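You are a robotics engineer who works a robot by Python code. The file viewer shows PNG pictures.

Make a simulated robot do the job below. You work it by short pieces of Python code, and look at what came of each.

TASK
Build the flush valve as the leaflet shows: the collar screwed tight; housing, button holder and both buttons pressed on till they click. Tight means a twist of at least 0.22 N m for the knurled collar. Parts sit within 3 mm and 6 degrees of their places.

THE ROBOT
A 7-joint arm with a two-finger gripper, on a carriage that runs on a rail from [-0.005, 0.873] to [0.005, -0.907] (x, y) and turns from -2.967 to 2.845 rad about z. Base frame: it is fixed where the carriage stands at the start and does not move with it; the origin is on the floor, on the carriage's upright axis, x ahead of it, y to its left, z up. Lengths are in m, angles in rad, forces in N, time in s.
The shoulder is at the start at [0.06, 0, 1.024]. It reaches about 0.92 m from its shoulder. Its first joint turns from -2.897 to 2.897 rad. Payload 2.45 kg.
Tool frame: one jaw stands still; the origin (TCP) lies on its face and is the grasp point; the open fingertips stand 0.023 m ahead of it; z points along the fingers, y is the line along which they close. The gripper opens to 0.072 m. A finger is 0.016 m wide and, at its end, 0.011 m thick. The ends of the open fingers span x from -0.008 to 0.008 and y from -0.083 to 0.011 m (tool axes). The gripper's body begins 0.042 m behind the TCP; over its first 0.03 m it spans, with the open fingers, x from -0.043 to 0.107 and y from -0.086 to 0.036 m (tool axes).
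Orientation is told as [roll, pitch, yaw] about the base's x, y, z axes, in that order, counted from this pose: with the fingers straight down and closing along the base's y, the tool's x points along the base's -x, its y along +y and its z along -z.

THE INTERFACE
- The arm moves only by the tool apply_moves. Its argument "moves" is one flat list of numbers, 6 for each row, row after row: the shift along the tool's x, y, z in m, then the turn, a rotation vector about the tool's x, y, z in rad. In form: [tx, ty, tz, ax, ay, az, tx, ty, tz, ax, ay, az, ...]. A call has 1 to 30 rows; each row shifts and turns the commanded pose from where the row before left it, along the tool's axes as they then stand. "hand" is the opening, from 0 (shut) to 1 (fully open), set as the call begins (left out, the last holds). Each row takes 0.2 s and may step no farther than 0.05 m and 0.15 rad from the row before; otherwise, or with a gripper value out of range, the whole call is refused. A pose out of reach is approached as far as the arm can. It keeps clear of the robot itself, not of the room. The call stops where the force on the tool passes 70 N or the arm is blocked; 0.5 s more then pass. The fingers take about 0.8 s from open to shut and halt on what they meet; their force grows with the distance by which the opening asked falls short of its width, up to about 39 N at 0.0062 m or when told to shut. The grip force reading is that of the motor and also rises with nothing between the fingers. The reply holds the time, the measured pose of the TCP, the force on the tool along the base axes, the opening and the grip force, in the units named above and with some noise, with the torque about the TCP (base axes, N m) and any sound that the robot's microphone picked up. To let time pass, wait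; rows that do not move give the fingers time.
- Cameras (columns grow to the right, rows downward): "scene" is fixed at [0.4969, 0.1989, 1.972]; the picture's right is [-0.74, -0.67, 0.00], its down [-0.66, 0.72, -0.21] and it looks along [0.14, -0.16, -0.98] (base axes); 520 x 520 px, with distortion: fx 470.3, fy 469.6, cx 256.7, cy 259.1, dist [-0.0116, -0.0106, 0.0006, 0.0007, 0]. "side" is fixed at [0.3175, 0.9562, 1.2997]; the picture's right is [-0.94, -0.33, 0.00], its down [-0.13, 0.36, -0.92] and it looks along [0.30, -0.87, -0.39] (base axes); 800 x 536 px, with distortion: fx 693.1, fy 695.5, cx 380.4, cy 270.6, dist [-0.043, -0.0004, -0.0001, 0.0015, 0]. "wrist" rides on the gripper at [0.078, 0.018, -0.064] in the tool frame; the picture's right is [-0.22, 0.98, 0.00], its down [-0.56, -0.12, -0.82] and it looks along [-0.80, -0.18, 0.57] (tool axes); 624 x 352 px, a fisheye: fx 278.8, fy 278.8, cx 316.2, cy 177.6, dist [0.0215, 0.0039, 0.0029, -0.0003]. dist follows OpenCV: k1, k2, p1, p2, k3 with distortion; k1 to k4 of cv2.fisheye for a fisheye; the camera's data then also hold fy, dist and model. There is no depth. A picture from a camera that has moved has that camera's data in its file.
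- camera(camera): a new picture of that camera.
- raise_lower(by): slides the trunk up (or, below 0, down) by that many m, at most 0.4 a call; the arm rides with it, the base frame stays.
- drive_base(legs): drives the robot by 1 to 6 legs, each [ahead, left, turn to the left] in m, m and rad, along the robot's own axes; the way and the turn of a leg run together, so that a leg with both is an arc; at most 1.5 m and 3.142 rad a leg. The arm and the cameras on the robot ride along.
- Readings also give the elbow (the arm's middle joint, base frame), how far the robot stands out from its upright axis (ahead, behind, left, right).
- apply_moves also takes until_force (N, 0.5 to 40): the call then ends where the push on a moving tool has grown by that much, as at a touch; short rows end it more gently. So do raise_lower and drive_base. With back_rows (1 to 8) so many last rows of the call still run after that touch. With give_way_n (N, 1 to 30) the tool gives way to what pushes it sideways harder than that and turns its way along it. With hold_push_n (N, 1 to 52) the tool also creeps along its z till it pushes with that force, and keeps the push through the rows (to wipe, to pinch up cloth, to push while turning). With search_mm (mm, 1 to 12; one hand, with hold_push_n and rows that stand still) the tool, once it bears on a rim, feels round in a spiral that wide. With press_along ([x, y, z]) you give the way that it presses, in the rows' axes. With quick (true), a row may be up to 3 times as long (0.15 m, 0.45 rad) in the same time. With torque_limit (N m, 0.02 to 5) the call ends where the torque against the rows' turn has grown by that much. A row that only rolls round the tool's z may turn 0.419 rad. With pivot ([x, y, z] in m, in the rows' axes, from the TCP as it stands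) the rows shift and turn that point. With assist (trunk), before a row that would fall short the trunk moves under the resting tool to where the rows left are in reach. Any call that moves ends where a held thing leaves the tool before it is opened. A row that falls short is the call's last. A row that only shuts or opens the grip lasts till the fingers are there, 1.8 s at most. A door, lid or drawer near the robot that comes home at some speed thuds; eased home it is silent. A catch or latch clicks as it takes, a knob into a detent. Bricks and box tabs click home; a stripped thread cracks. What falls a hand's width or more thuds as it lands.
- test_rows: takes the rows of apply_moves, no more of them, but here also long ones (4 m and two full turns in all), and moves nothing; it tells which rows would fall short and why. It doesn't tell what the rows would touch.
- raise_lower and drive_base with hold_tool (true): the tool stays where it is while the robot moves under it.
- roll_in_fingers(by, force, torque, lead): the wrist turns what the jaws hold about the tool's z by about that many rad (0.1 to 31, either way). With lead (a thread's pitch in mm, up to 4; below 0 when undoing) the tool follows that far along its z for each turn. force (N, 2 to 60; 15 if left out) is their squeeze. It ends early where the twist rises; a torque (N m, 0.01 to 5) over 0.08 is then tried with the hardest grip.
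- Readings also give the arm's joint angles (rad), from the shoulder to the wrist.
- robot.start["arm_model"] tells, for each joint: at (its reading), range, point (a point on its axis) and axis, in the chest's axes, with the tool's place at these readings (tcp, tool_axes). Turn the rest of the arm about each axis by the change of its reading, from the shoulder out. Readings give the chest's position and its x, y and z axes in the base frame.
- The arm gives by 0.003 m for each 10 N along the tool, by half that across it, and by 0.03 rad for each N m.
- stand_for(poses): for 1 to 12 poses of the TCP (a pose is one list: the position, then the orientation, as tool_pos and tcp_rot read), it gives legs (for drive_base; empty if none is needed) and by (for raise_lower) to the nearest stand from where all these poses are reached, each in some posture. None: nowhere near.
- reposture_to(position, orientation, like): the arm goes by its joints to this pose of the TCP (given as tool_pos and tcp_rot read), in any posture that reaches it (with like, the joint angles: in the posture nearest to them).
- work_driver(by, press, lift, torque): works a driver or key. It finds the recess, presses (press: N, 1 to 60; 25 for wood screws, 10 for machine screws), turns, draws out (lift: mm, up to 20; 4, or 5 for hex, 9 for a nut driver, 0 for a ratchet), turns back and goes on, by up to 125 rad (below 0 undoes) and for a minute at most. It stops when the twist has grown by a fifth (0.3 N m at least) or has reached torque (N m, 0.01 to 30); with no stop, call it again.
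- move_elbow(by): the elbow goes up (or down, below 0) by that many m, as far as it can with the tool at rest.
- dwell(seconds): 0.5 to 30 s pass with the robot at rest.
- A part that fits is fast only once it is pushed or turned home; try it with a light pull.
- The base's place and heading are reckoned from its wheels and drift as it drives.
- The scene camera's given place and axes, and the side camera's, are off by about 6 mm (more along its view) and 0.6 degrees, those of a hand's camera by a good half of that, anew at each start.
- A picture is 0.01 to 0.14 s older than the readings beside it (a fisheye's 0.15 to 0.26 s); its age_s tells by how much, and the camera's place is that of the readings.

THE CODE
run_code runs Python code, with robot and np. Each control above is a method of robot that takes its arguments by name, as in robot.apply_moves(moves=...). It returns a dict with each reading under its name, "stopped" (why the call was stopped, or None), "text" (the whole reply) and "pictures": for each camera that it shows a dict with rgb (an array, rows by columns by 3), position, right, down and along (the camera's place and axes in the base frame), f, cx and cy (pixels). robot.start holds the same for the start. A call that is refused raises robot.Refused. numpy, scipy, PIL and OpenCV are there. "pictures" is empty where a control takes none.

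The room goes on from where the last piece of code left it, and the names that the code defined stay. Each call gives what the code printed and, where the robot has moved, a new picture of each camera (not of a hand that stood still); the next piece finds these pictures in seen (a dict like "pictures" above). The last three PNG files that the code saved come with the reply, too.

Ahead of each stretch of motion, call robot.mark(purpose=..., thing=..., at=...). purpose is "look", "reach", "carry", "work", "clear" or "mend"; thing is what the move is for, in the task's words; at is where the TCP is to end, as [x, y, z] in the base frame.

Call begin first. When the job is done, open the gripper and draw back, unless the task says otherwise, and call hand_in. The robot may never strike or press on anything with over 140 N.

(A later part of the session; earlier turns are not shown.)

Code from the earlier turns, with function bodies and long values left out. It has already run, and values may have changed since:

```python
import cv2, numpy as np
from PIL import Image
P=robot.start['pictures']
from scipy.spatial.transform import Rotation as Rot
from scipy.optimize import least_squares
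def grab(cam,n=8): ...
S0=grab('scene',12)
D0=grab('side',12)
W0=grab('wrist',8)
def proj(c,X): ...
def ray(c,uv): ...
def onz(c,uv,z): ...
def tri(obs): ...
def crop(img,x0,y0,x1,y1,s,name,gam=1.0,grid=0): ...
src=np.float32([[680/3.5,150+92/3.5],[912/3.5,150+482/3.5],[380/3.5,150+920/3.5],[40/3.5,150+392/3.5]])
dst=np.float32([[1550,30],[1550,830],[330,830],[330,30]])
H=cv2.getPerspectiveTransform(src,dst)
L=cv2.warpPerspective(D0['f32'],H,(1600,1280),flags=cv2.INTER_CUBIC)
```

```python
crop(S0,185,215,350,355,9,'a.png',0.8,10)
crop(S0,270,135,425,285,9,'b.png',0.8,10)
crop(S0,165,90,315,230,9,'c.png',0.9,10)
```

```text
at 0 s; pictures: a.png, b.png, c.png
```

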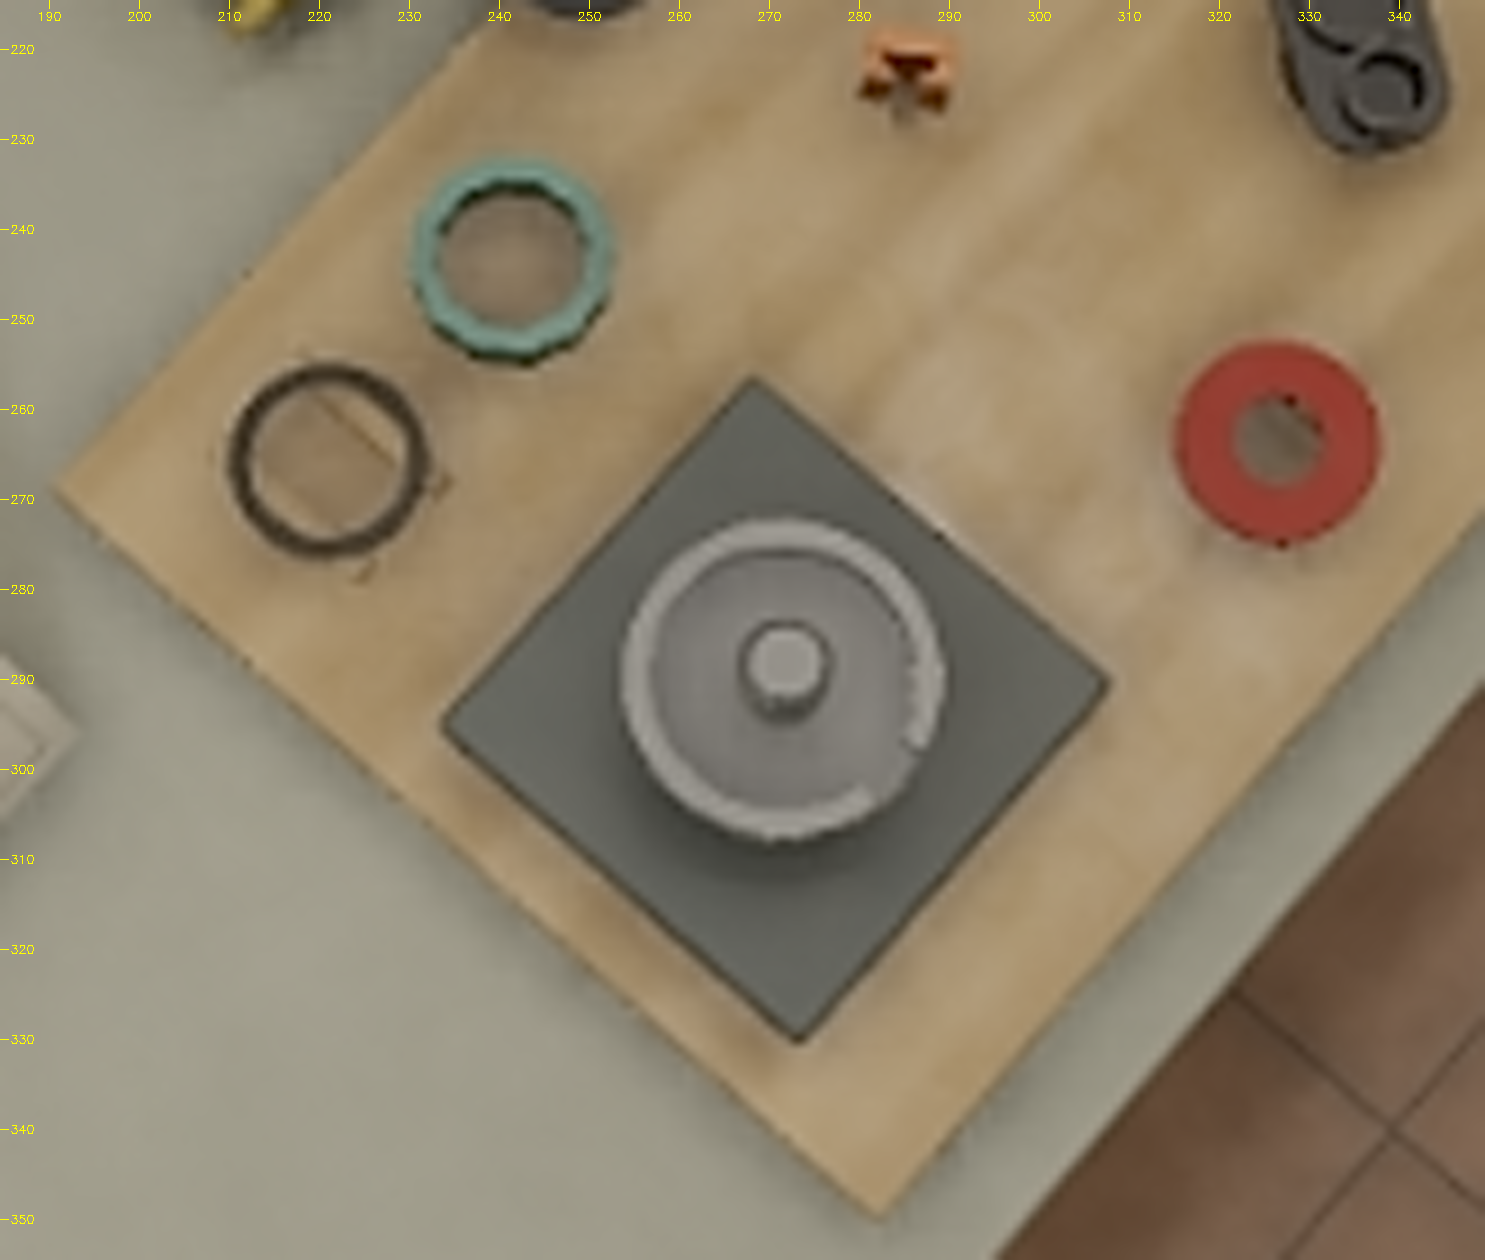

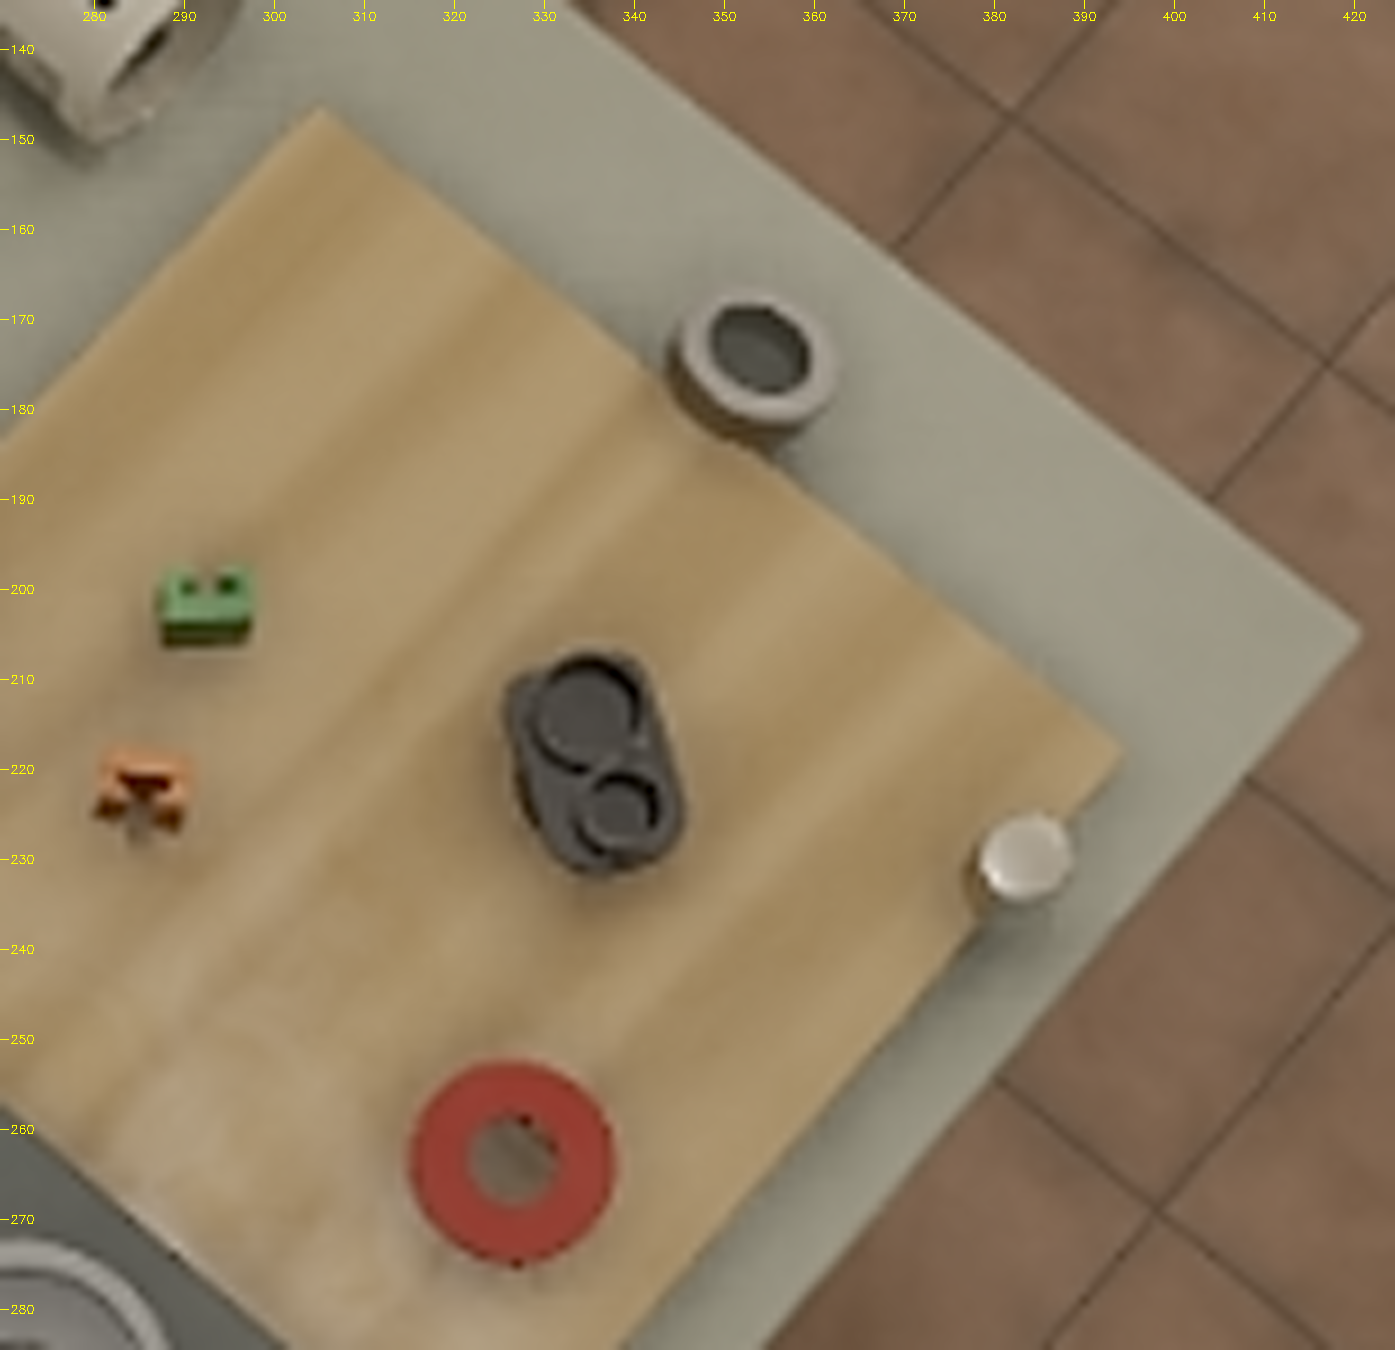

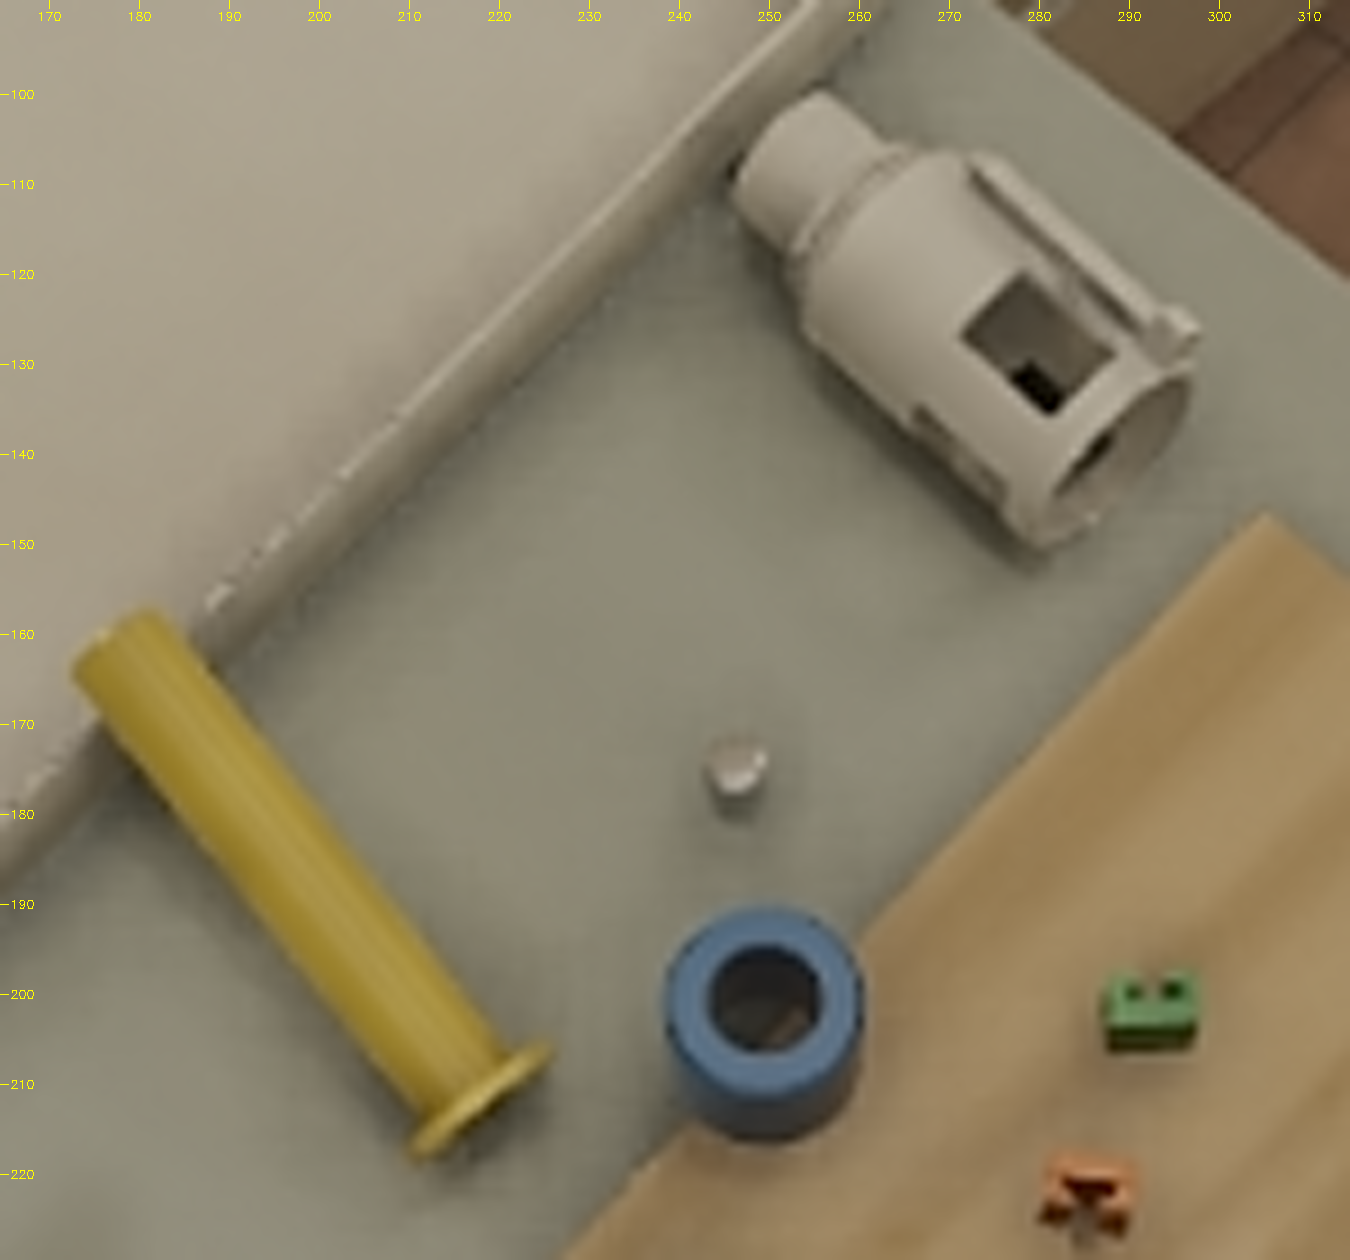

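```python
crop(W0,335,30,490,185,9,'a.png',1.0,10)
crop(W0,440,30,595,185,9,'b.png',0.9,10)
crop(D0,580,0,720,140,8,'c.png',0.7,10)
```

```text
at 0 s; pictures: a.png, b.png, c.png
```

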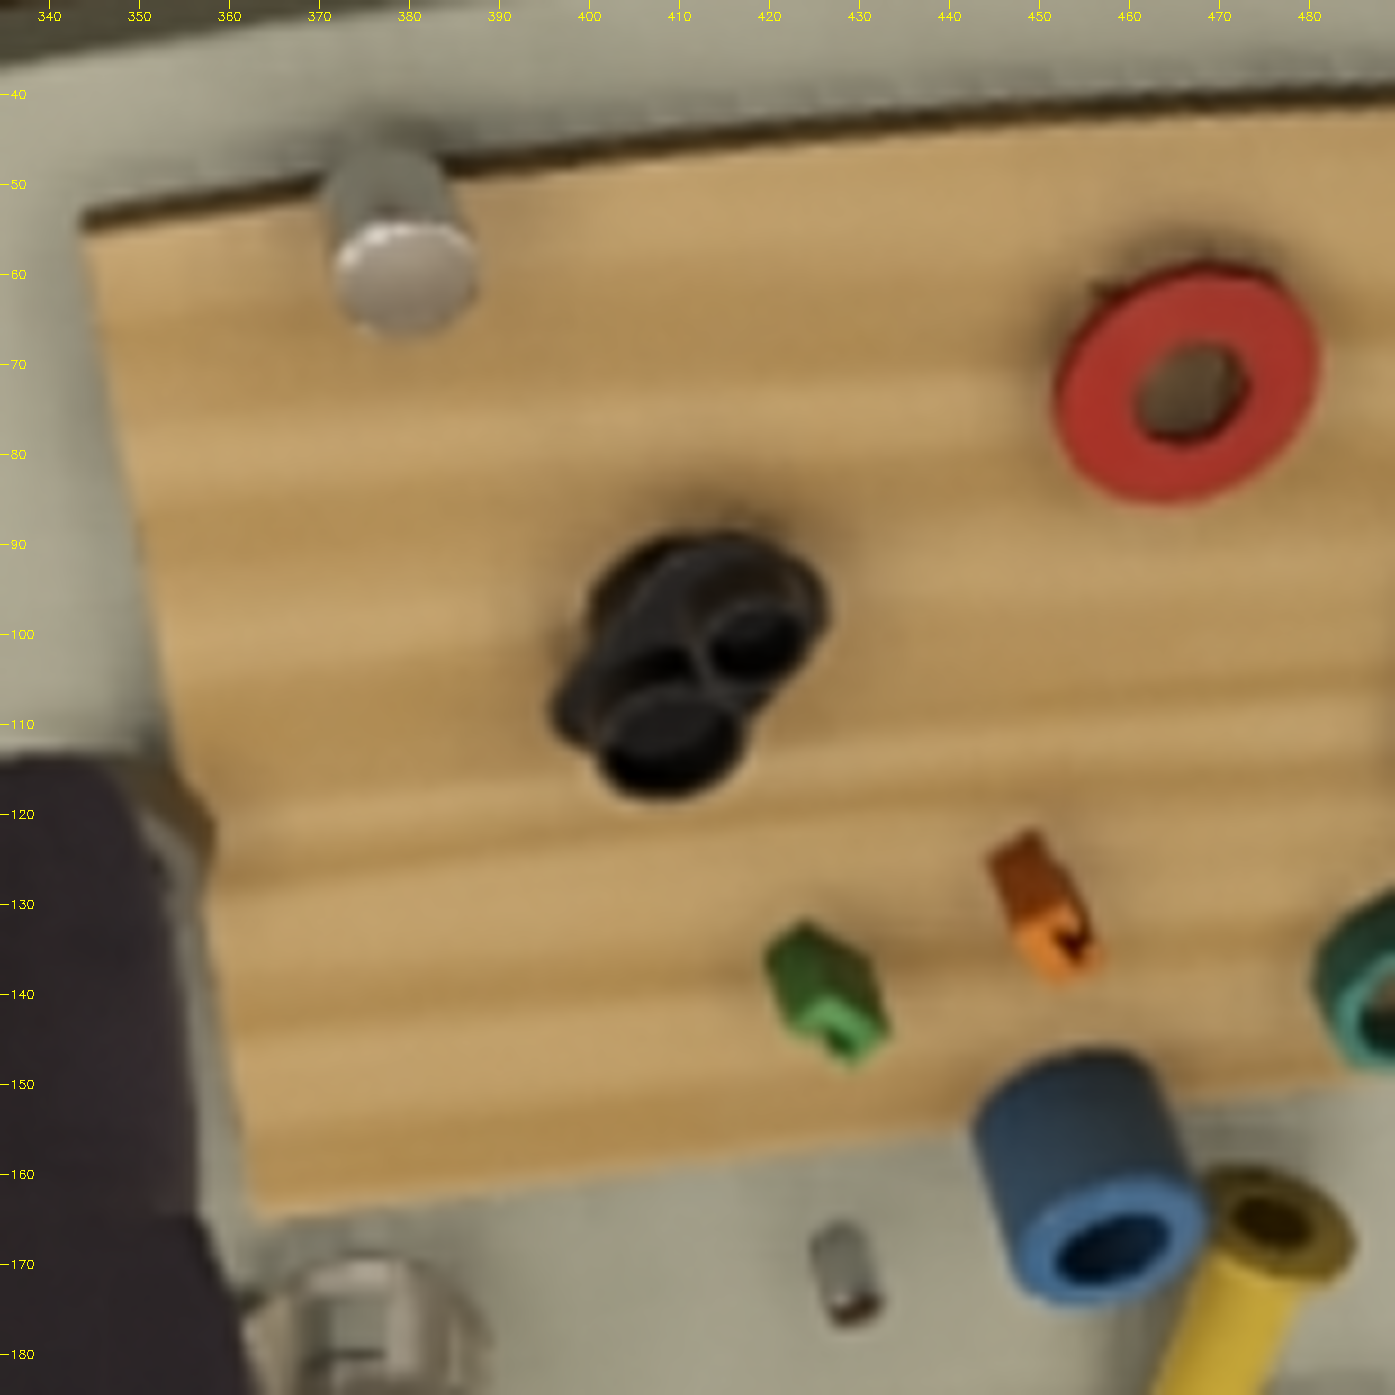

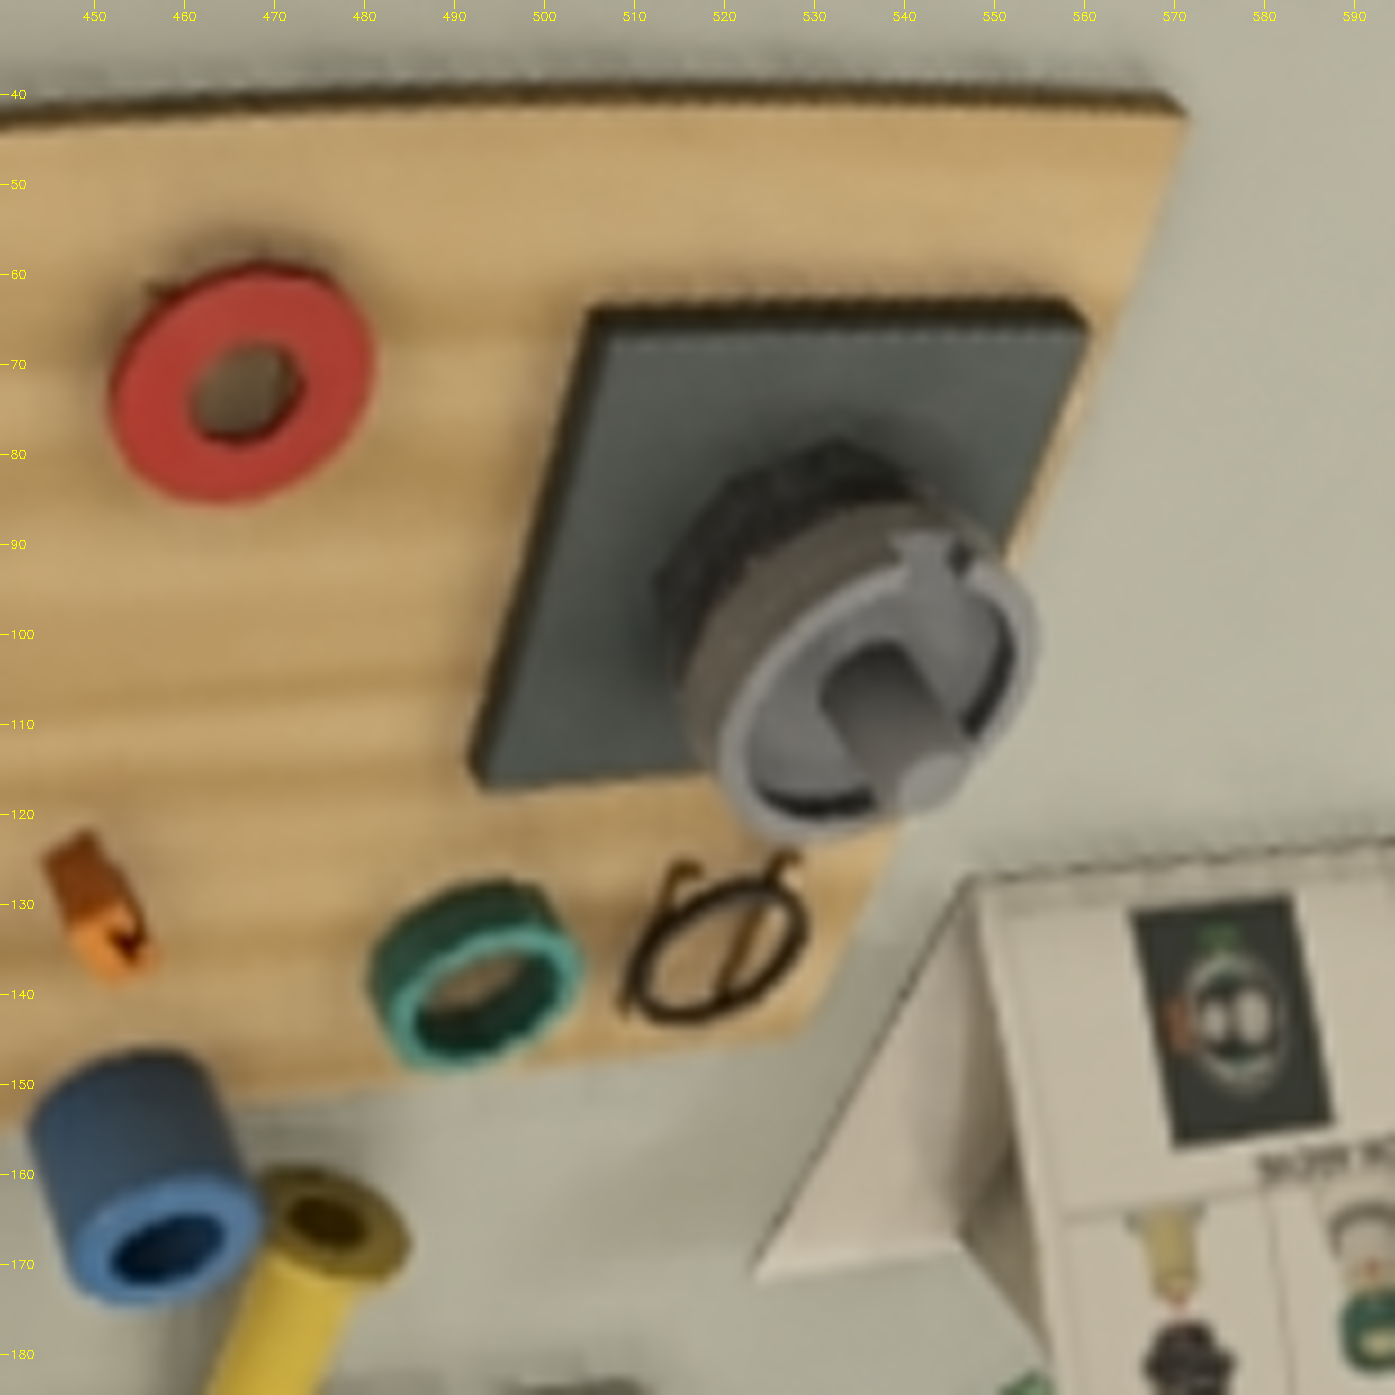

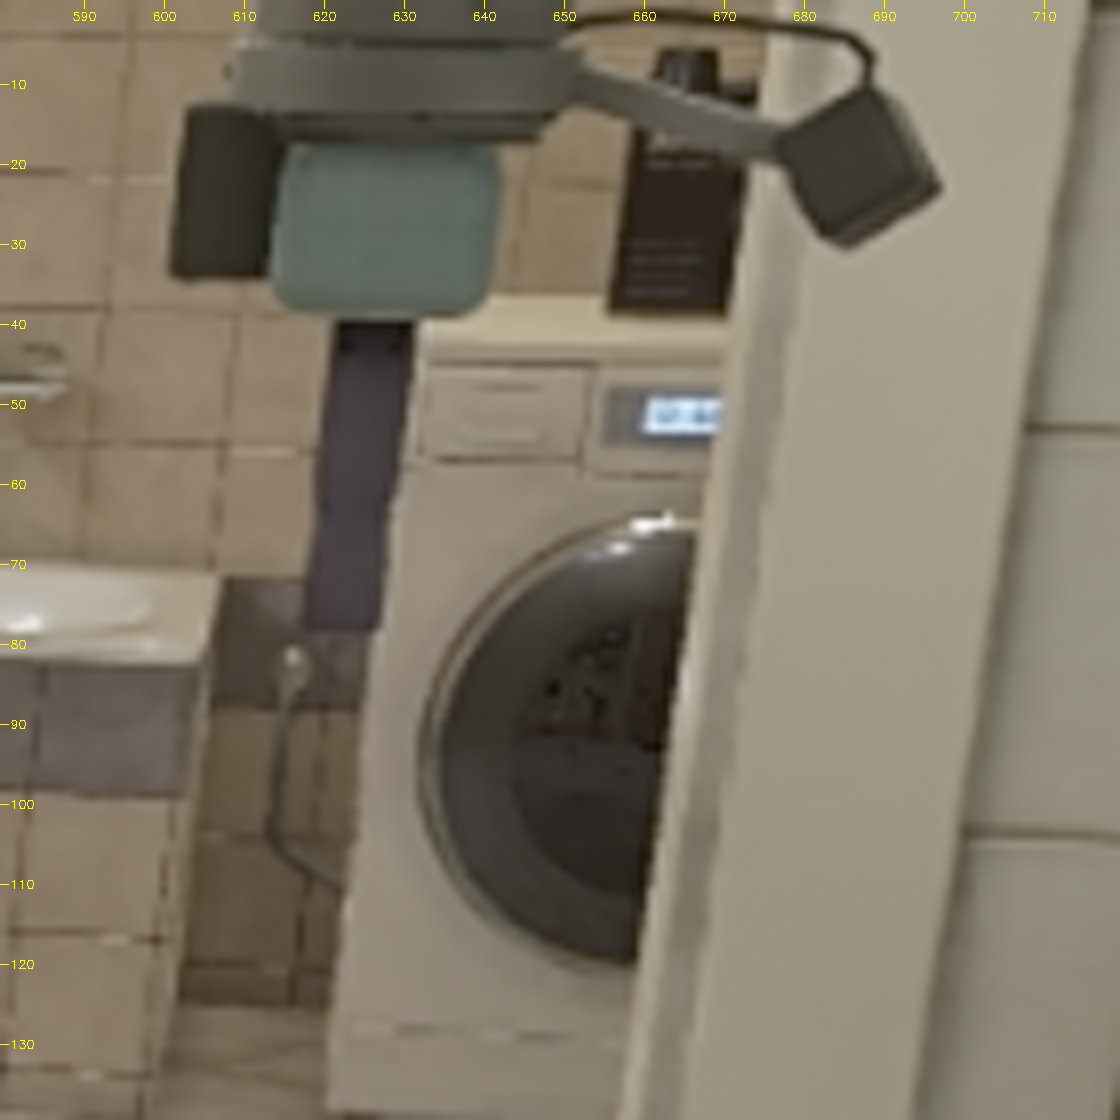

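```python
for i in range(3):
    p=robot.camera(camera='wrist')['pictures']['wrist']; print(p['position'],p['right'],p['along'])
R0=np.diag([-1.,1,-1])
def Rof(rpy): return Rot.from_euler('xyz',rpy).as_matrix()@R0
def rpyof(R): return Rot.from_matrix(R@R0.T).as_euler('xyz')
Rt=Rof(robot.start['tcp_rot']); pt=np.array(robot.start['tool_pos'])
for c in (P['wrist'],W0):
    print(Rt.T@(c['position']-pt), np.array([c['right'],c['down'],c['along']])@Rt)
def U(cr,X,Y): return np.array([cr[0]+X/cr[2]-.5,cr[1]+Y/cr[2]-.5])
sa,sb,sc=(185,215,9),(270,135,9),(165,90,9); da,db,dc=(280,225,10),(390,215,9),(225,185,10); wa,wb=(335,30,9),(440,30,9)
OBS={
'Bnl':[('S',U(sa,878,1222)),('D',U(db,752,1216)),('W0',U(wb,1190,117))],
'Bfl':[('S',U(sa,51,488)),('W0',U(wb,797,1040))],
'Bnr':[('S',U(sb,1124,749)),('W0',U(wa,82,235))],
'Bfr':[('S',U(sb,321,104)),('D',U(da,932,30)),('W0',U(wa,256,1222))],
'Pnl':[('S',U(sa,798,1042)),('D',U(db,493,1032)),('W0',U(wb,1090,330))],
'Pfl':[('S',U(sa,440,722)),('D',U(da,803,918))],
'Pnr':[('S',U(sa,1112,682)),('D',U(db,666,708)),('W0',U(wb,610,335))],
'Pfr':[('S',U(sa,752,375)),('W0',U(wb,487,792))],
'pin':[('S',U(sa,785,662)),('D',U(db,218,435)),('W0',U(wb,932,781))],
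'red':[('S',U(sa,1278,441)),('D',U(db,713,531)),('W0',U(wb,243,390))],
'blue':[('S',U(sc,765,998)),('D',U(da,530,180)),('W0',U(wa,1112,1248))],
'collar':[('S',U(sa,512,254)),('D',U(da,620,545)),('W0',U(wb,490,998))],
'oring':[('S',U(sa,328,461)),('D',U(da,445,778)),('W0',U(wb,716,950))],
'bigb':[('S',U(sb,1026,856)),('D',U(db,1120,222)),('W0',U(wa,406,280))],
'smallb':[('S',U(sc,737,766)),('D',U(da,335,212)),('W0',U(wa,855,1310))],
'Tnr':[('S',U(sb,1363,632)),('D',U(db,1335,203))],
'hbig':[('S',U(sb,589,712)),('D',U(db,512,222)),('W0',U(wa,671,745))],
'hsmall':[('S',U(sb,621,808)),('D',U(db,611,266)),('W0',U(wa,757,643))],
'orange':[('S',U(sb,144,779)),('D',U(da,1098,297)),('W0',U(wa,1058,946))],
'green':[('S',U(sb,207,594)),('D',U(da,1077,183)),('W0',U(wa,846,1031))],
}
CAM={'S':S0,'D':D0,'W0':W0}
for k,o in OBS.items():
    X,e=tri([(CAM[c],u) for c,u in o]); print(k,X.round(4),e)
```

```text
[ 0.2404 -0.3     1.2338] [ 2.171e-01  9.761e-01 -1.000e-04] [ 0.8002 -0.178  -0.5727]
[ 0.2404 -0.3     1.2338] [ 2.171e-01  9.761e-01 -1.000e-04] [ 0.8002 -0.178  -0.5727]
[ 0.2404 -0.3     1.2338] [ 2.171e-01  9.761e-01 -1.000e-04] [ 0.8002 -0.178  -0.5727]
[ 0.07857264  0.01906375 -0.06373824] [[-0.21709937  0.97609898  0.0015103 ]
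 [-0.56063848 -0.12338126 -0.81880415]
 [-0.799053   -0.17857421  0.57412097]]
[ 0.07857264  0.01906375 -0.06373824] [[-0.21709937  0.97609898  0.0015103 ]
 [-0.56063848 -0.12338126 -0.81880415]
 [-0.799053   -0.17857421  0.57412097]]
Bnl [0.4713 0.1351 0.8367] [array([ 0.7, -1.4]), array([-1.1,  1.2]), array([ 1.6, -0.5])]
Bfl [0.7727 0.1394 0.8326] [array([-0.1, -1.6]), array([ 1., -1.])]
Bnr [ 0.479  -0.3054  0.8247] [array([ 0.2, -1. ]), array([ 1.1, -1.2])]
Bfr [ 0.7728 -0.3013  0.834 ] [array([ 1.4, -1.2]), array([-0.7,  0.7]), array([ 1.4, -0.3])]
Pnl [0.5176 0.1146 0.8497] [array([ 0.9, -1.4]), array([-1.3,  1.2]), array([ 1.6, -0.4])]
Pfl [0.6421 0.1189 0.8535] [array([0.7, 0.3]), array([-1.3, -0.2])]
Pnr [ 0.5186 -0.0135  0.8488] [array([ 1. , -1.3]), array([-0.7,  1.4]), array([ 1.7, -0.1])]
Pfr [ 0.6483 -0.0101  0.8447] [array([-0. , -0.9]), array([ 0.7, -0.8])]
pin [0.5819 0.0512 0.9168] [array([ 0.8, -1.2]), array([-0.9,  1. ]), array([ 1.4, -0.3])]
red [ 0.5281 -0.0945  0.8479] [array([ 1.2, -1.4]), array([-0.6,  1.5]), array([2., 0.])]
blue [ 0.7684 -0.0807  0.8796] [array([ 1.5, -1.2]), array([-1.3,  0.8]), array([ 1.4, -0.4])]
collar [0.7158 0.0078 0.8539] [array([ 1.3, -1. ]), array([-1.2,  1.1]), array([1.2, 0. ])]
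oring [0.7154 0.0821 0.846 ] [array([ 1.5, -1.3]), array([-1.7,  1. ]), array([ 1.4, -0.3])]
bigb [ 0.4785 -0.2502  0.8609] [array([ 1.4, -1.3]), array([-0.3,  1.3]), array([2.2, 0. ])]
smallb [ 0.8304 -0.1354  0.8467] [array([ 1.2, -1.5]), array([-0.7,  0.6]), array([ 1.4, -0.6])]
Tnr [ 0.4483 -0.3743  0.8287] [array([0.2, 0.1]), array([-0.3, -0. ])]
hbig [ 0.5938 -0.202   0.8632] [array([ 1.5, -1.7]), array([-0.4,  1.6]), array([ 2.4, -0.1])]
hsmall [ 0.5695 -0.1858  0.8628] [array([ 1.3, -1.4]), array([-0.4,  1.4]), array([ 2., -0.])]
orange [ 0.6721 -0.106   0.8601] [array([ 1.4, -1.6]), array([-0.9,  1.2]), array([ 1.8, -0.4])]
green [ 0.6933 -0.1568  0.8608] [array([ 1.5, -1.1]), array([-1. ,  1.1]), array([ 1.5, -0.1])]
at 0 s; pictures: none, as the robot has not moved
```

```python
AM=robot.start['arm_model']
q0=np.array(AM['at']); QR=np.array(AM['range']); JP=np.array(AM['point']); JA=np.array(AM['axis']); JA/=np.linalg.norm(JA,axis=1,keepdims=True)
T0=np.eye(4); T0[:3,:3]=np.array(AM['tool_axes']).T; T0[:3,3]=AM['tcp']
def fk(q,full=False):
    T=np.eye(4); pts=[]
    for i in range(7):
        pts.append(T[:3,:3]@JP[i]+T[:3,3])
        R=Rot.from_rotvec(JA[i]*(q[i]-q0[i])).as_matrix(); E=np.eye(4); E[:3,:3]=R; E[:3,3]=JP[i]-R@JP[i]; T=T@E
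    T=T@T0
    return (T,np.array(pts)) if full else T
for q4 in (0.035,0.2,0.3,0.4,0.5,0.7,1.0,2.0,2.56):
    q=q0.copy(); q[3]=q4; T,pts=fk(q,True); print(q4,np.linalg.norm(pts[5]-pts[1]))
T,pts=fk(np.zeros(7),True); print(T.round(3),pts.round(3))
# nominal mount
Rc0=np.array([W0['right'],W0['down'],W0['along']]).T
RM=R0.T@Rc0; print(RM.T)
u,_,vt=np.linalg.svd(RM); RM=u@vt
pM=np.array([0.078,0.018,-0.064])
CT=dict(W0); CT.update(position=pM,right=RM[:,0],down=RM[:,1],along=RM[:,2])
def overlay(c,x0,y0,x1,y1,s,name,polys,gam=0.8,img=None,grid=0):
    im=crop(c if img is None else img,x0,y0,x1,y1,s,None,gam,grid)
    for it in polys:
        X,col=it if isinstance(it,tuple) else (it,(0,255,0))
        uv=(proj(c,X)-[x0,y0]+.5)*s
        if len(uv)==1: cv2.drawMarker(im,tuple(int(round(a)) for a in uv[0]),col,cv2.MARKER_CROSS,10,1)
        else: cv2.polylines(im,[np.round((uv-.5)*16).astype(np.int32)],False,col,1,cv2.LINE_AA,4)
    if name: Image.fromarray(im).save(name)
    return im
def box(lo,hi,R=np.eye(3),p=np.zeros(3)):
    out=[]
    for ax in range(3):
        o=[a for a in range(3) if a!=ax]
        for a in (lo,hi):
            for b in (lo,hi):
                L=np.zeros((8,3)); L[:,ax]=np.linspace(lo[ax],hi[ax],8); L[:,o[0]]=a[o[0]]; L[:,o[1]]=b[o[1]]; out.append(L@R.T+p)
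    return out
overlay(CT,90,95,400,290,5,'a.png',box([-.008,0,-.042],[.008,.011,.023])+box([-.008,-.083,-.042],[.008,-.072,.023]),0.5,grid=10)
crop(W0,90,95,400,290,5,'b.png',0.45,10)
```

```text
0.035 0.73121043864073
0.2 0.7340199535791728
0.3 0.7333222908092293
0.4 0.7308142774105627
0.5 0.7265024156955976
0.7 0.7125165614309278
1.0 0.6784397780716542
2.0 0.46393009605754104
2.56 0.29325463616548464
[[ 1.     0.     0.     0.06 ]
 [-0.     1.     0.     0.   ]
 [-0.    -0.     1.     0.912]
 [ 0.     0.     0.     1.   ]] [[ 0.06   0.    -0.168]
 [ 0.06   0.     0.   ]
 [ 0.06   0.     0.122]
 [ 0.098 -0.     0.406]
 [ 0.06   0.     0.51 ]
 [ 0.06   0.     0.73 ]
 [ 0.06   0.     0.8  ]]
[[-2.171e-01  9.761e-01  1.000e-04]
 [-5.590e-01 -1.242e-01 -8.198e-01]
 [-8.002e-01 -1.780e-01  5.727e-01]]
at 0 s; pictures: a.png, b.png
```

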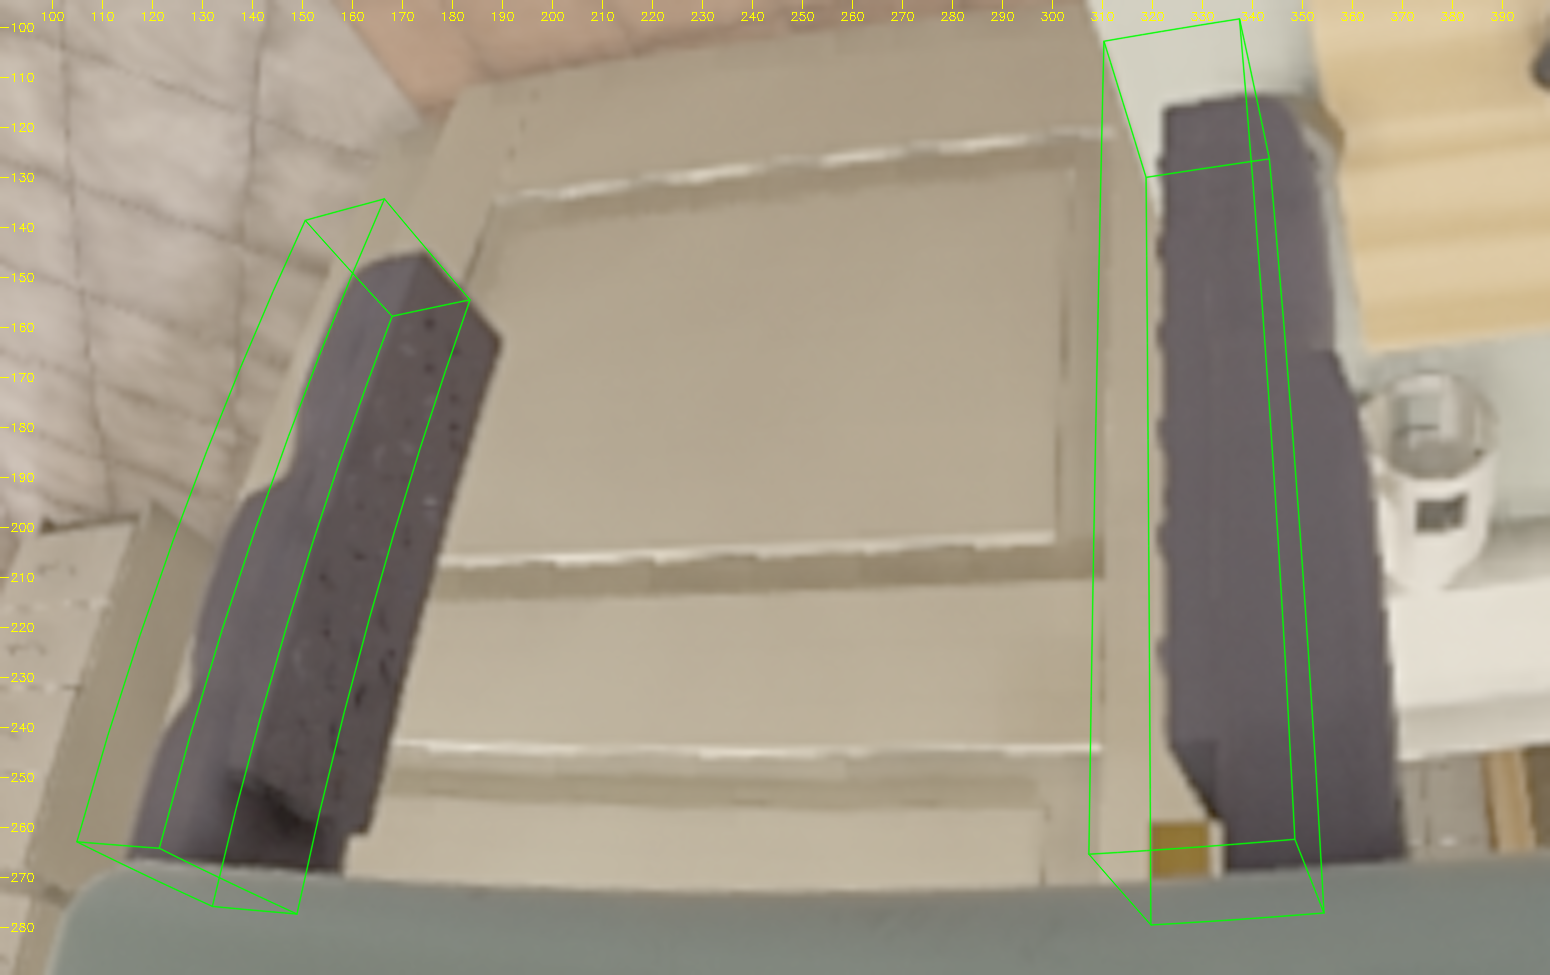

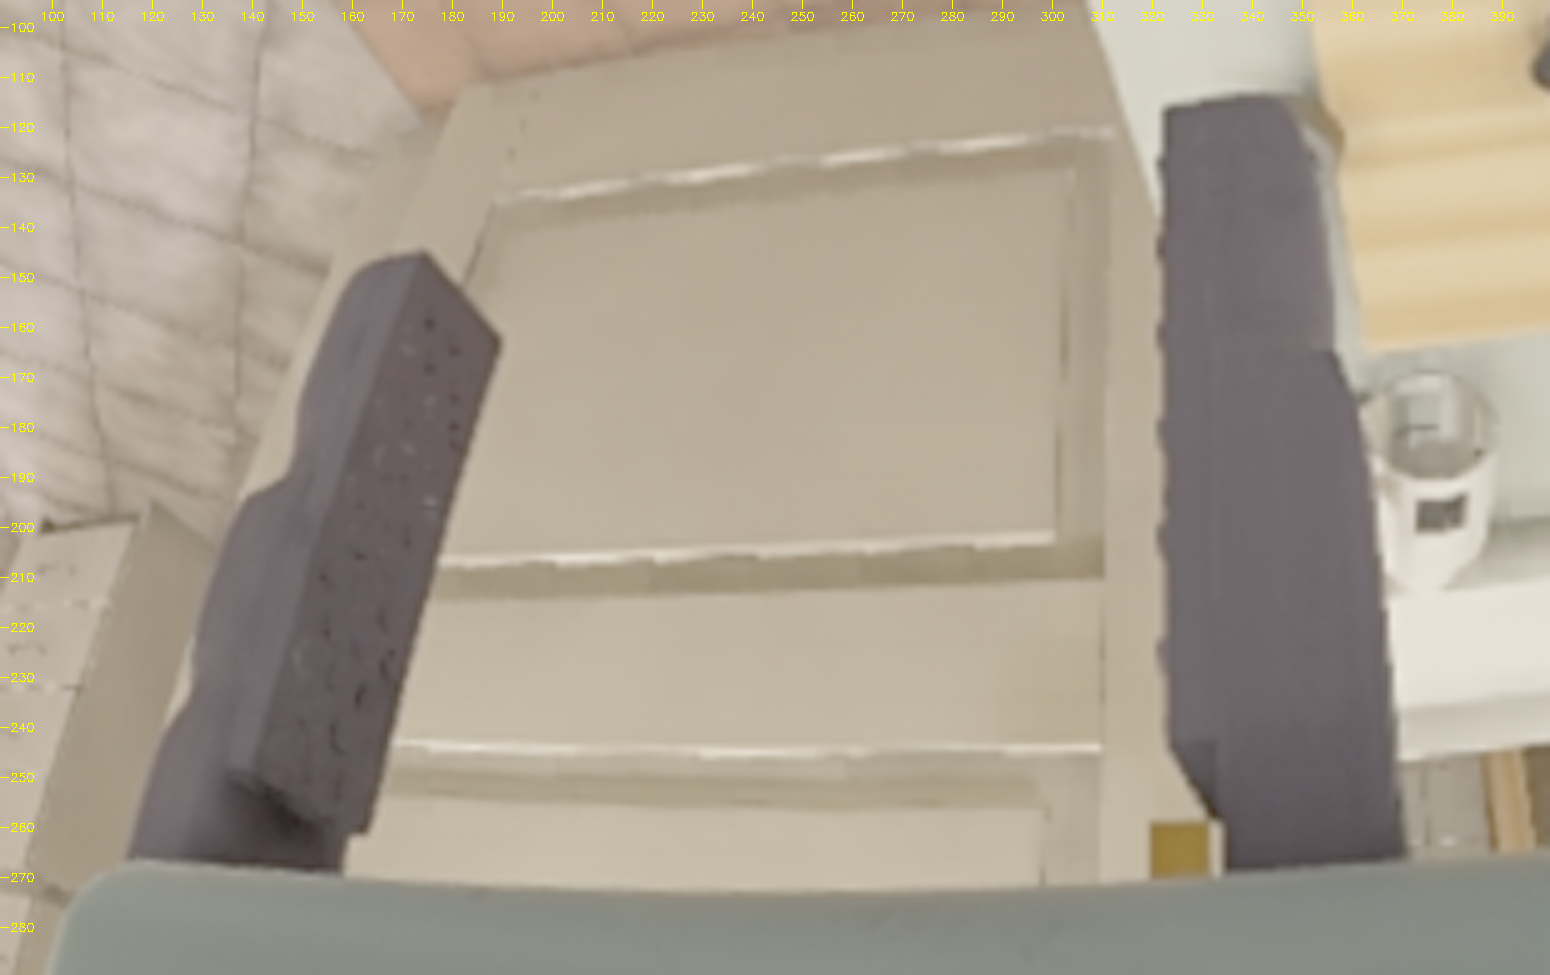

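```python
def camR(c):
    R=np.array([c['right'],c['down'],c['along']]).T; u,_,vt=np.linalg.svd(R); return u@vt
def adj(c,x):
    R=camR(c); d=dict(c); R2=R@Rot.from_rotvec(x[3:6]).as_matrix()
    d.update(position=c['position']+R@x[:3],right=R2[:,0],down=R2[:,1],along=R2[:,2]); return d
def toolpose(c):
    R=camR(c)@RM.T; return c['position']-R@pM,R
fc=(90,95,5)
FOBS=[((1,0.,None),U(fc,1163,105)),((1,-.072,None),U(fc,425,251)),((-1,-.072,None),U(fc,503,338)),
      ((1,0.,0),U(fc,1168,738)),((1,-.072,0),U(fc,248,770)),((-1,-.072,0),U(fc,368,832))]
p_,R_=toolpose(W0)
KNOWN=[('D',p_+R_@np.array([0,.005,.023]),U((580,0,8),342,632),0.7)]
SAMEZ=[['Bnl','Bfl','Bnr','Bfr'],['Pnl','Pfl','Pnr','Pfr']]
CAL={}; PTS={}
def ba(verbose=True):
    names=list(OBS); wn=[k for k in CAM if k[0]=='W']
    X0=[PTS[k] if k in PTS else tri([(CAM[c],u) for c,u in OBS[k]])[0] for k in names]
    n0=21+6*len(wn)
    x0=np.r_[np.zeros(18),.008,.023,-.03,np.zeros(6*len(wn)),np.ravel(X0)]
    byc={c:[(i,u) for i,k in enumerate(names) for cc,u in OBS[k] if cc==c] for c in CAM}
    def cams(x):
        C={'S':adj(CAM['S'],x[0:6]),'D':adj(CAM['D'],x[6:12])}
        for j,k in enumerate(wn): C[k]=adj(CAM[k],x[12:18]+x[21+6*j:27+6*j])
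        return C
    def res(x):
        C=cams(x); X=x[n0:].reshape(-1,3); r=[]
        for c,l in byc.items():
            if l: r+=list(((proj(C[c],X[[i for i,u in l]])-np.array([u for i,u in l]))/0.35).ravel())
        for c,Xk,u,s in KNOWN: r+=list((proj(C[c],Xk)[0]-u)/s)
        ct=adj(CT,x[12:18])
        for (sx,y,z),u in FOBS: r+=list((proj(ct,[sx*x[18],y,x[19] if z is None else x[20]])[0]-u)/0.8)
        pr=np.array([.005,.005,.009,.008,.008,.008])
        r+=list(x[0:6]/pr)+list(x[6:12]/pr)+list(x[12:18]/(pr*.6))+[(x[18]-.0078)/.0004,(x[19]-.0228)/.0005]
        for j in range(len(wn)): r+=list(x[21+6*j:27+6*j]/np.array([.0003]*3+[.001]*3))
        for g in SAMEZ:
            z=np.array([X[names.index(k),2] for k in g]); r+=list((z-z.mean())/.0002)
        return np.array(r)
    s=least_squares(res,x0,x_scale=.005,loss='soft_l1',f_scale=2.)
    x=s.x; CAL.update(S=x[0:6],D=x[6:12],W=x[12:18]); X=x[n0:].reshape(-1,3); C=cams(x)
    sd=np.sqrt(np.diag(np.linalg.inv(s.jac.T@s.jac)))
    for i,k in enumerate(names):
        PTS[k]=X[i]
        if verbose: print(k,X[i].round(4),(sd[n0+3*i:n0+3*i+3]*1e3).round(1),{c:tuple(np.round(proj(C[c],X[i])[0]-u,1).tolist()) for c,u in OBS[k]})
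    print('cal',x[:21].round(4),'sd',sd[:21].round(4),'cost',s.cost)
    for j,k in enumerate(wn): print(k,x[21+6*j:27+6*j].round(4))
    print([np.round(proj(C[c],Xk)[0]-u,1) for c,Xk,u,s_ in KNOWN])
    ct=adj(CT,x[12:18]); print([np.round(proj(ct,[sx*x[18],y,x[19] if z is None else x[20]])[0]-u,1) for (sx,y,z),u in FOBS])
    return C
np.set_printoptions(suppress=True,linewidth=170)
C=ba()
def cal(c):
    k='W' if c['model']=='fisheye' else ('S' if c['rgb'].shape[1]==520 else 'D'); return adj(c,CAL[k])
```

```text
Bnl [0.4671 0.1267 0.8311] [1.8 2.5 2.1] {'S': (-0.3, -0.2), 'D': (-0.1, -0.1), 'W0': (0.0, -0.5)}
Bfl [0.7654 0.1289 0.8311] [3.  3.  2.2] {'S': (-0.1, -0.2), 'W0': (0.1, -0.3)}
Bnr [ 0.4715 -0.312   0.8311] [1.5 1.2 2.2] {'S': (0.1, 0.1), 'W0': (-0.0, 0.1)}
Bfr [ 0.7676 -0.3091  0.8311] [2.9 1.9 2.2] {'S': (-0.1, 0.3), 'D': (-0.1, -0.3), 'W0': (-0.2, -0.1)}
Pnl [0.5134 0.1061 0.8445] [1.8 2.5 2.1] {'S': (-0.0, -0.1), 'D': (-0.1, -0.1), 'W0': (0.1, -0.3)}
Pfl [0.6402 0.1067 0.8445] [2.3 2.7 2.1] {'S': (0.1, 0.1), 'D': (-0.1, -0.1)}
Pnr [ 0.5141 -0.0218  0.8445] [1.7 2.  2. ] {'S': (-0.1, -0.1), 'D': (0.1, 0.0), 'W0': (0.1, 0.1)}
Pfr [ 0.6412 -0.0196  0.8445] [2.3 2.2 2.1] {'S': (-0.1, 0.3), 'W0': (-0.3, 0.1)}
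pin [0.5777 0.0431 0.9123] [1.9 2.2 1.8] {'S': (-0.2, 0.1), 'D': (0.1, 0.0), 'W0': (-0.1, 0.1)}
red [ 0.5234 -0.1029  0.844 ] [1.7 1.7 2. ] {'S': (0.1, -0.2), 'D': (0.1, 0.1), 'W0': (0.1, 0.1)}
blue [ 0.7638 -0.0887  0.8757] [2.7 2.1 2.1] {'S': (0.1, 0.2), 'D': (-0.1, -0.0), 'W0': (-0.1, 0.1)}
collar [ 0.7116 -0.0004  0.8497] [2.5 2.4 2.2] {'S': (-0.0, 0.3), 'D': (0.1, 0.1), 'W0': (-0.2, 0.5)}
oring [0.7113 0.0738 0.8413] [2.6 2.6 2.3] {'S': (0.2, 0.1), 'D': (-0.1, 0.1), 'W0': (0.0, 0.2)}
bigb [ 0.4733 -0.2582  0.8577] [1.5 1.2 2. ] {'S': (0.1, 0.0), 'D': (-0.2, -0.1), 'W0': (0.0, -0.2)}
smallb [ 0.8261 -0.1433  0.8429] [3.1 2.2 2.3] {'S': (-0.4, -0.1), 'D': (0.2, -0.1), 'W0': (-0.0, -0.2)}
Tnr [ 0.4425 -0.3909  0.8197] [1.5 2.  2.4] {'S': (-0.0, -0.0), 'D': (0.0, -0.0)}
hbig [ 0.5889 -0.2103  0.8598] [1.9 1.5 2. ] {'S': (0.3, -0.5), 'D': (0.1, 0.3), 'W0': (0.3, 0.1)}
hsmall [ 0.5645 -0.1939  0.8594] [1.8 1.5 2. ] {'S': (0.0, -0.1), 'D': (0.1, 0.1), 'W0': (0.0, 0.1)}
orange [ 0.6675 -0.1141  0.8563] [2.3 1.9 2.1] {'S': (0.1, -0.3), 'D': (0.0, 0.1), 'W0': (0.2, -0.0)}
green [ 0.6884 -0.1647  0.8573] [2.4 1.8 2.1] {'S': (0.2, 0.4), 'D': (-0.1, 0.0), 'W0': (-0.1, 0.2)}
cal [ 0.001  -0.0018  0.0051  0.0032  0.0093  0.002   0.0007  0.0029 -0.0005 -0.0002  0.0038  0.0021 -0.0043 -0.0045 -0.0002  0.     -0.0006 -0.004   0.0074  0.0226 -0.0304] sd [0.0041 0.004  0.0048 0.0036 0.0038 0.0029 0.0036 0.0029 0.0063 0.0019 0.0028 0.0027 0.0003 0.0006 0.0006 0.0024 0.0029 0.0021 0.0002 0.0005 0.0006] cost 18.01636078428999
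W0 [ 0.      0.     -0.     -0.0001  0.     -0.0001]
[array([ 0. , -0.3])]
[array([-0.4, -0.1]), array([-0.2, -0.7]), array([0. , 0.3]), array([0., 0.]), array([ 0.5, -0.3]), array([-0.1,  0.4])]
at 0 s; pictures: none, as the robot has not moved
```

```python
Sc,Dc,Wc=cal(S0),cal(D0),cal(W0)
def unit(v): v=np.array(v,float); return v/np.linalg.norm(v)
def basis(n):
    n=unit(n); a=unit(np.cross(n,[0,0,1.])) if abs(n[2])<.9 else unit(np.cross([0,1.,0],n)); return a,np.cross(n,a),n
def circ(c,r,n=(0,0,1),N=60):
    a,b,n=basis(n); t=np.linspace(0,2*np.pi,N+1); return np.array(c)+r*(np.outer(np.cos(t),a)+np.outer(np.sin(t),b))
fl,e=tri([(Dc,U(dc,693,861)),(Wc,U(wb,326,1222))]); print('flange',fl,e,(proj(Sc,fl)[0]-sc[:2]+.5)*9)
def plane(c,u1,u2): v=ray(c,[u1,u2]); return unit(np.cross(v[0],v[1]))
n1=plane(Sc,U(sc,112,637),U(sc,465,1080))
n2=unit(plane(Dc,U(dc,85,482),U(dc,650,747))+plane(Dc,U(dc,228,738),U(dc,580,905)))
d=unit(np.cross(n1,n2)); d*=np.sign(d[0]); print('tube dir',d,np.degrees(np.arctan2(d[1],d[0])),np.degrees(np.arcsin(d[2])))
tb0,tbd=fl,d
hb,e=tri([(Dc,U(dc,1265,345)),(Sc,U(sc,1110,460)),(Wc,np.array([376,179.5]))]); print('hb',hb,e)
ht,e=tri([(Dc,U(dc,672,265)),(Sc,U(sc,788,147))]); print('ht',ht,e,np.linalg.norm(ht-hb),unit(ht-hb))
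hd=unit(ht-hb)
polys=[circ(fl,.024,d),circ(fl+d*.004,.024,d),circ(fl+d*.004,.0145,d),circ(fl+d*.1,.0145,d),circ(fl+d*.18,.0145,d),circ(fl,.012,d),
 circ(hb,.032,hd),circ(hb+hd*.09,.032,hd),circ(ht,.02,hd)]
B=PTS['pin'].copy()
polys+=[circ([B[0],B[1],.889],.0415),circ([B[0],B[1],.889],.034),circ([B[0],B[1],.881],.0115),circ(PTS['red'],.0275),circ(PTS['red'],.0125)]
overlay(Sc,165,90,315,230,9,'a.png',polys)
overlay(Dc,225,185,495,325,6,'b.png',polys)
overlay(Wc,350,50,570,225,7,'c.png',polys)
```

```text
flange [ 0.80749523 -0.02071932  0.84389302] [array([-0.1, -0.1]), array([-0. , -0.1])] [ 486.45746392 1111.07200772]
tube dir [ 0.9622158  -0.13986177  0.23362242] -8.27024283275075 13.510432890335725
hb [ 0.80475296 -0.28185155  0.85249159] [array([-0.3,  0.3]), array([0.3, 0.3]), array([-0.1,  0.5])]
ht [ 0.94148647 -0.29383163  0.8522643 ] [array([0.3, 0. ]), array([-0.2, -0.1])] 0.13725751405552014 [ 0.99618229 -0.08728177 -0.00165598]
at 0 s; pictures: a.png, b.png, c.png
```

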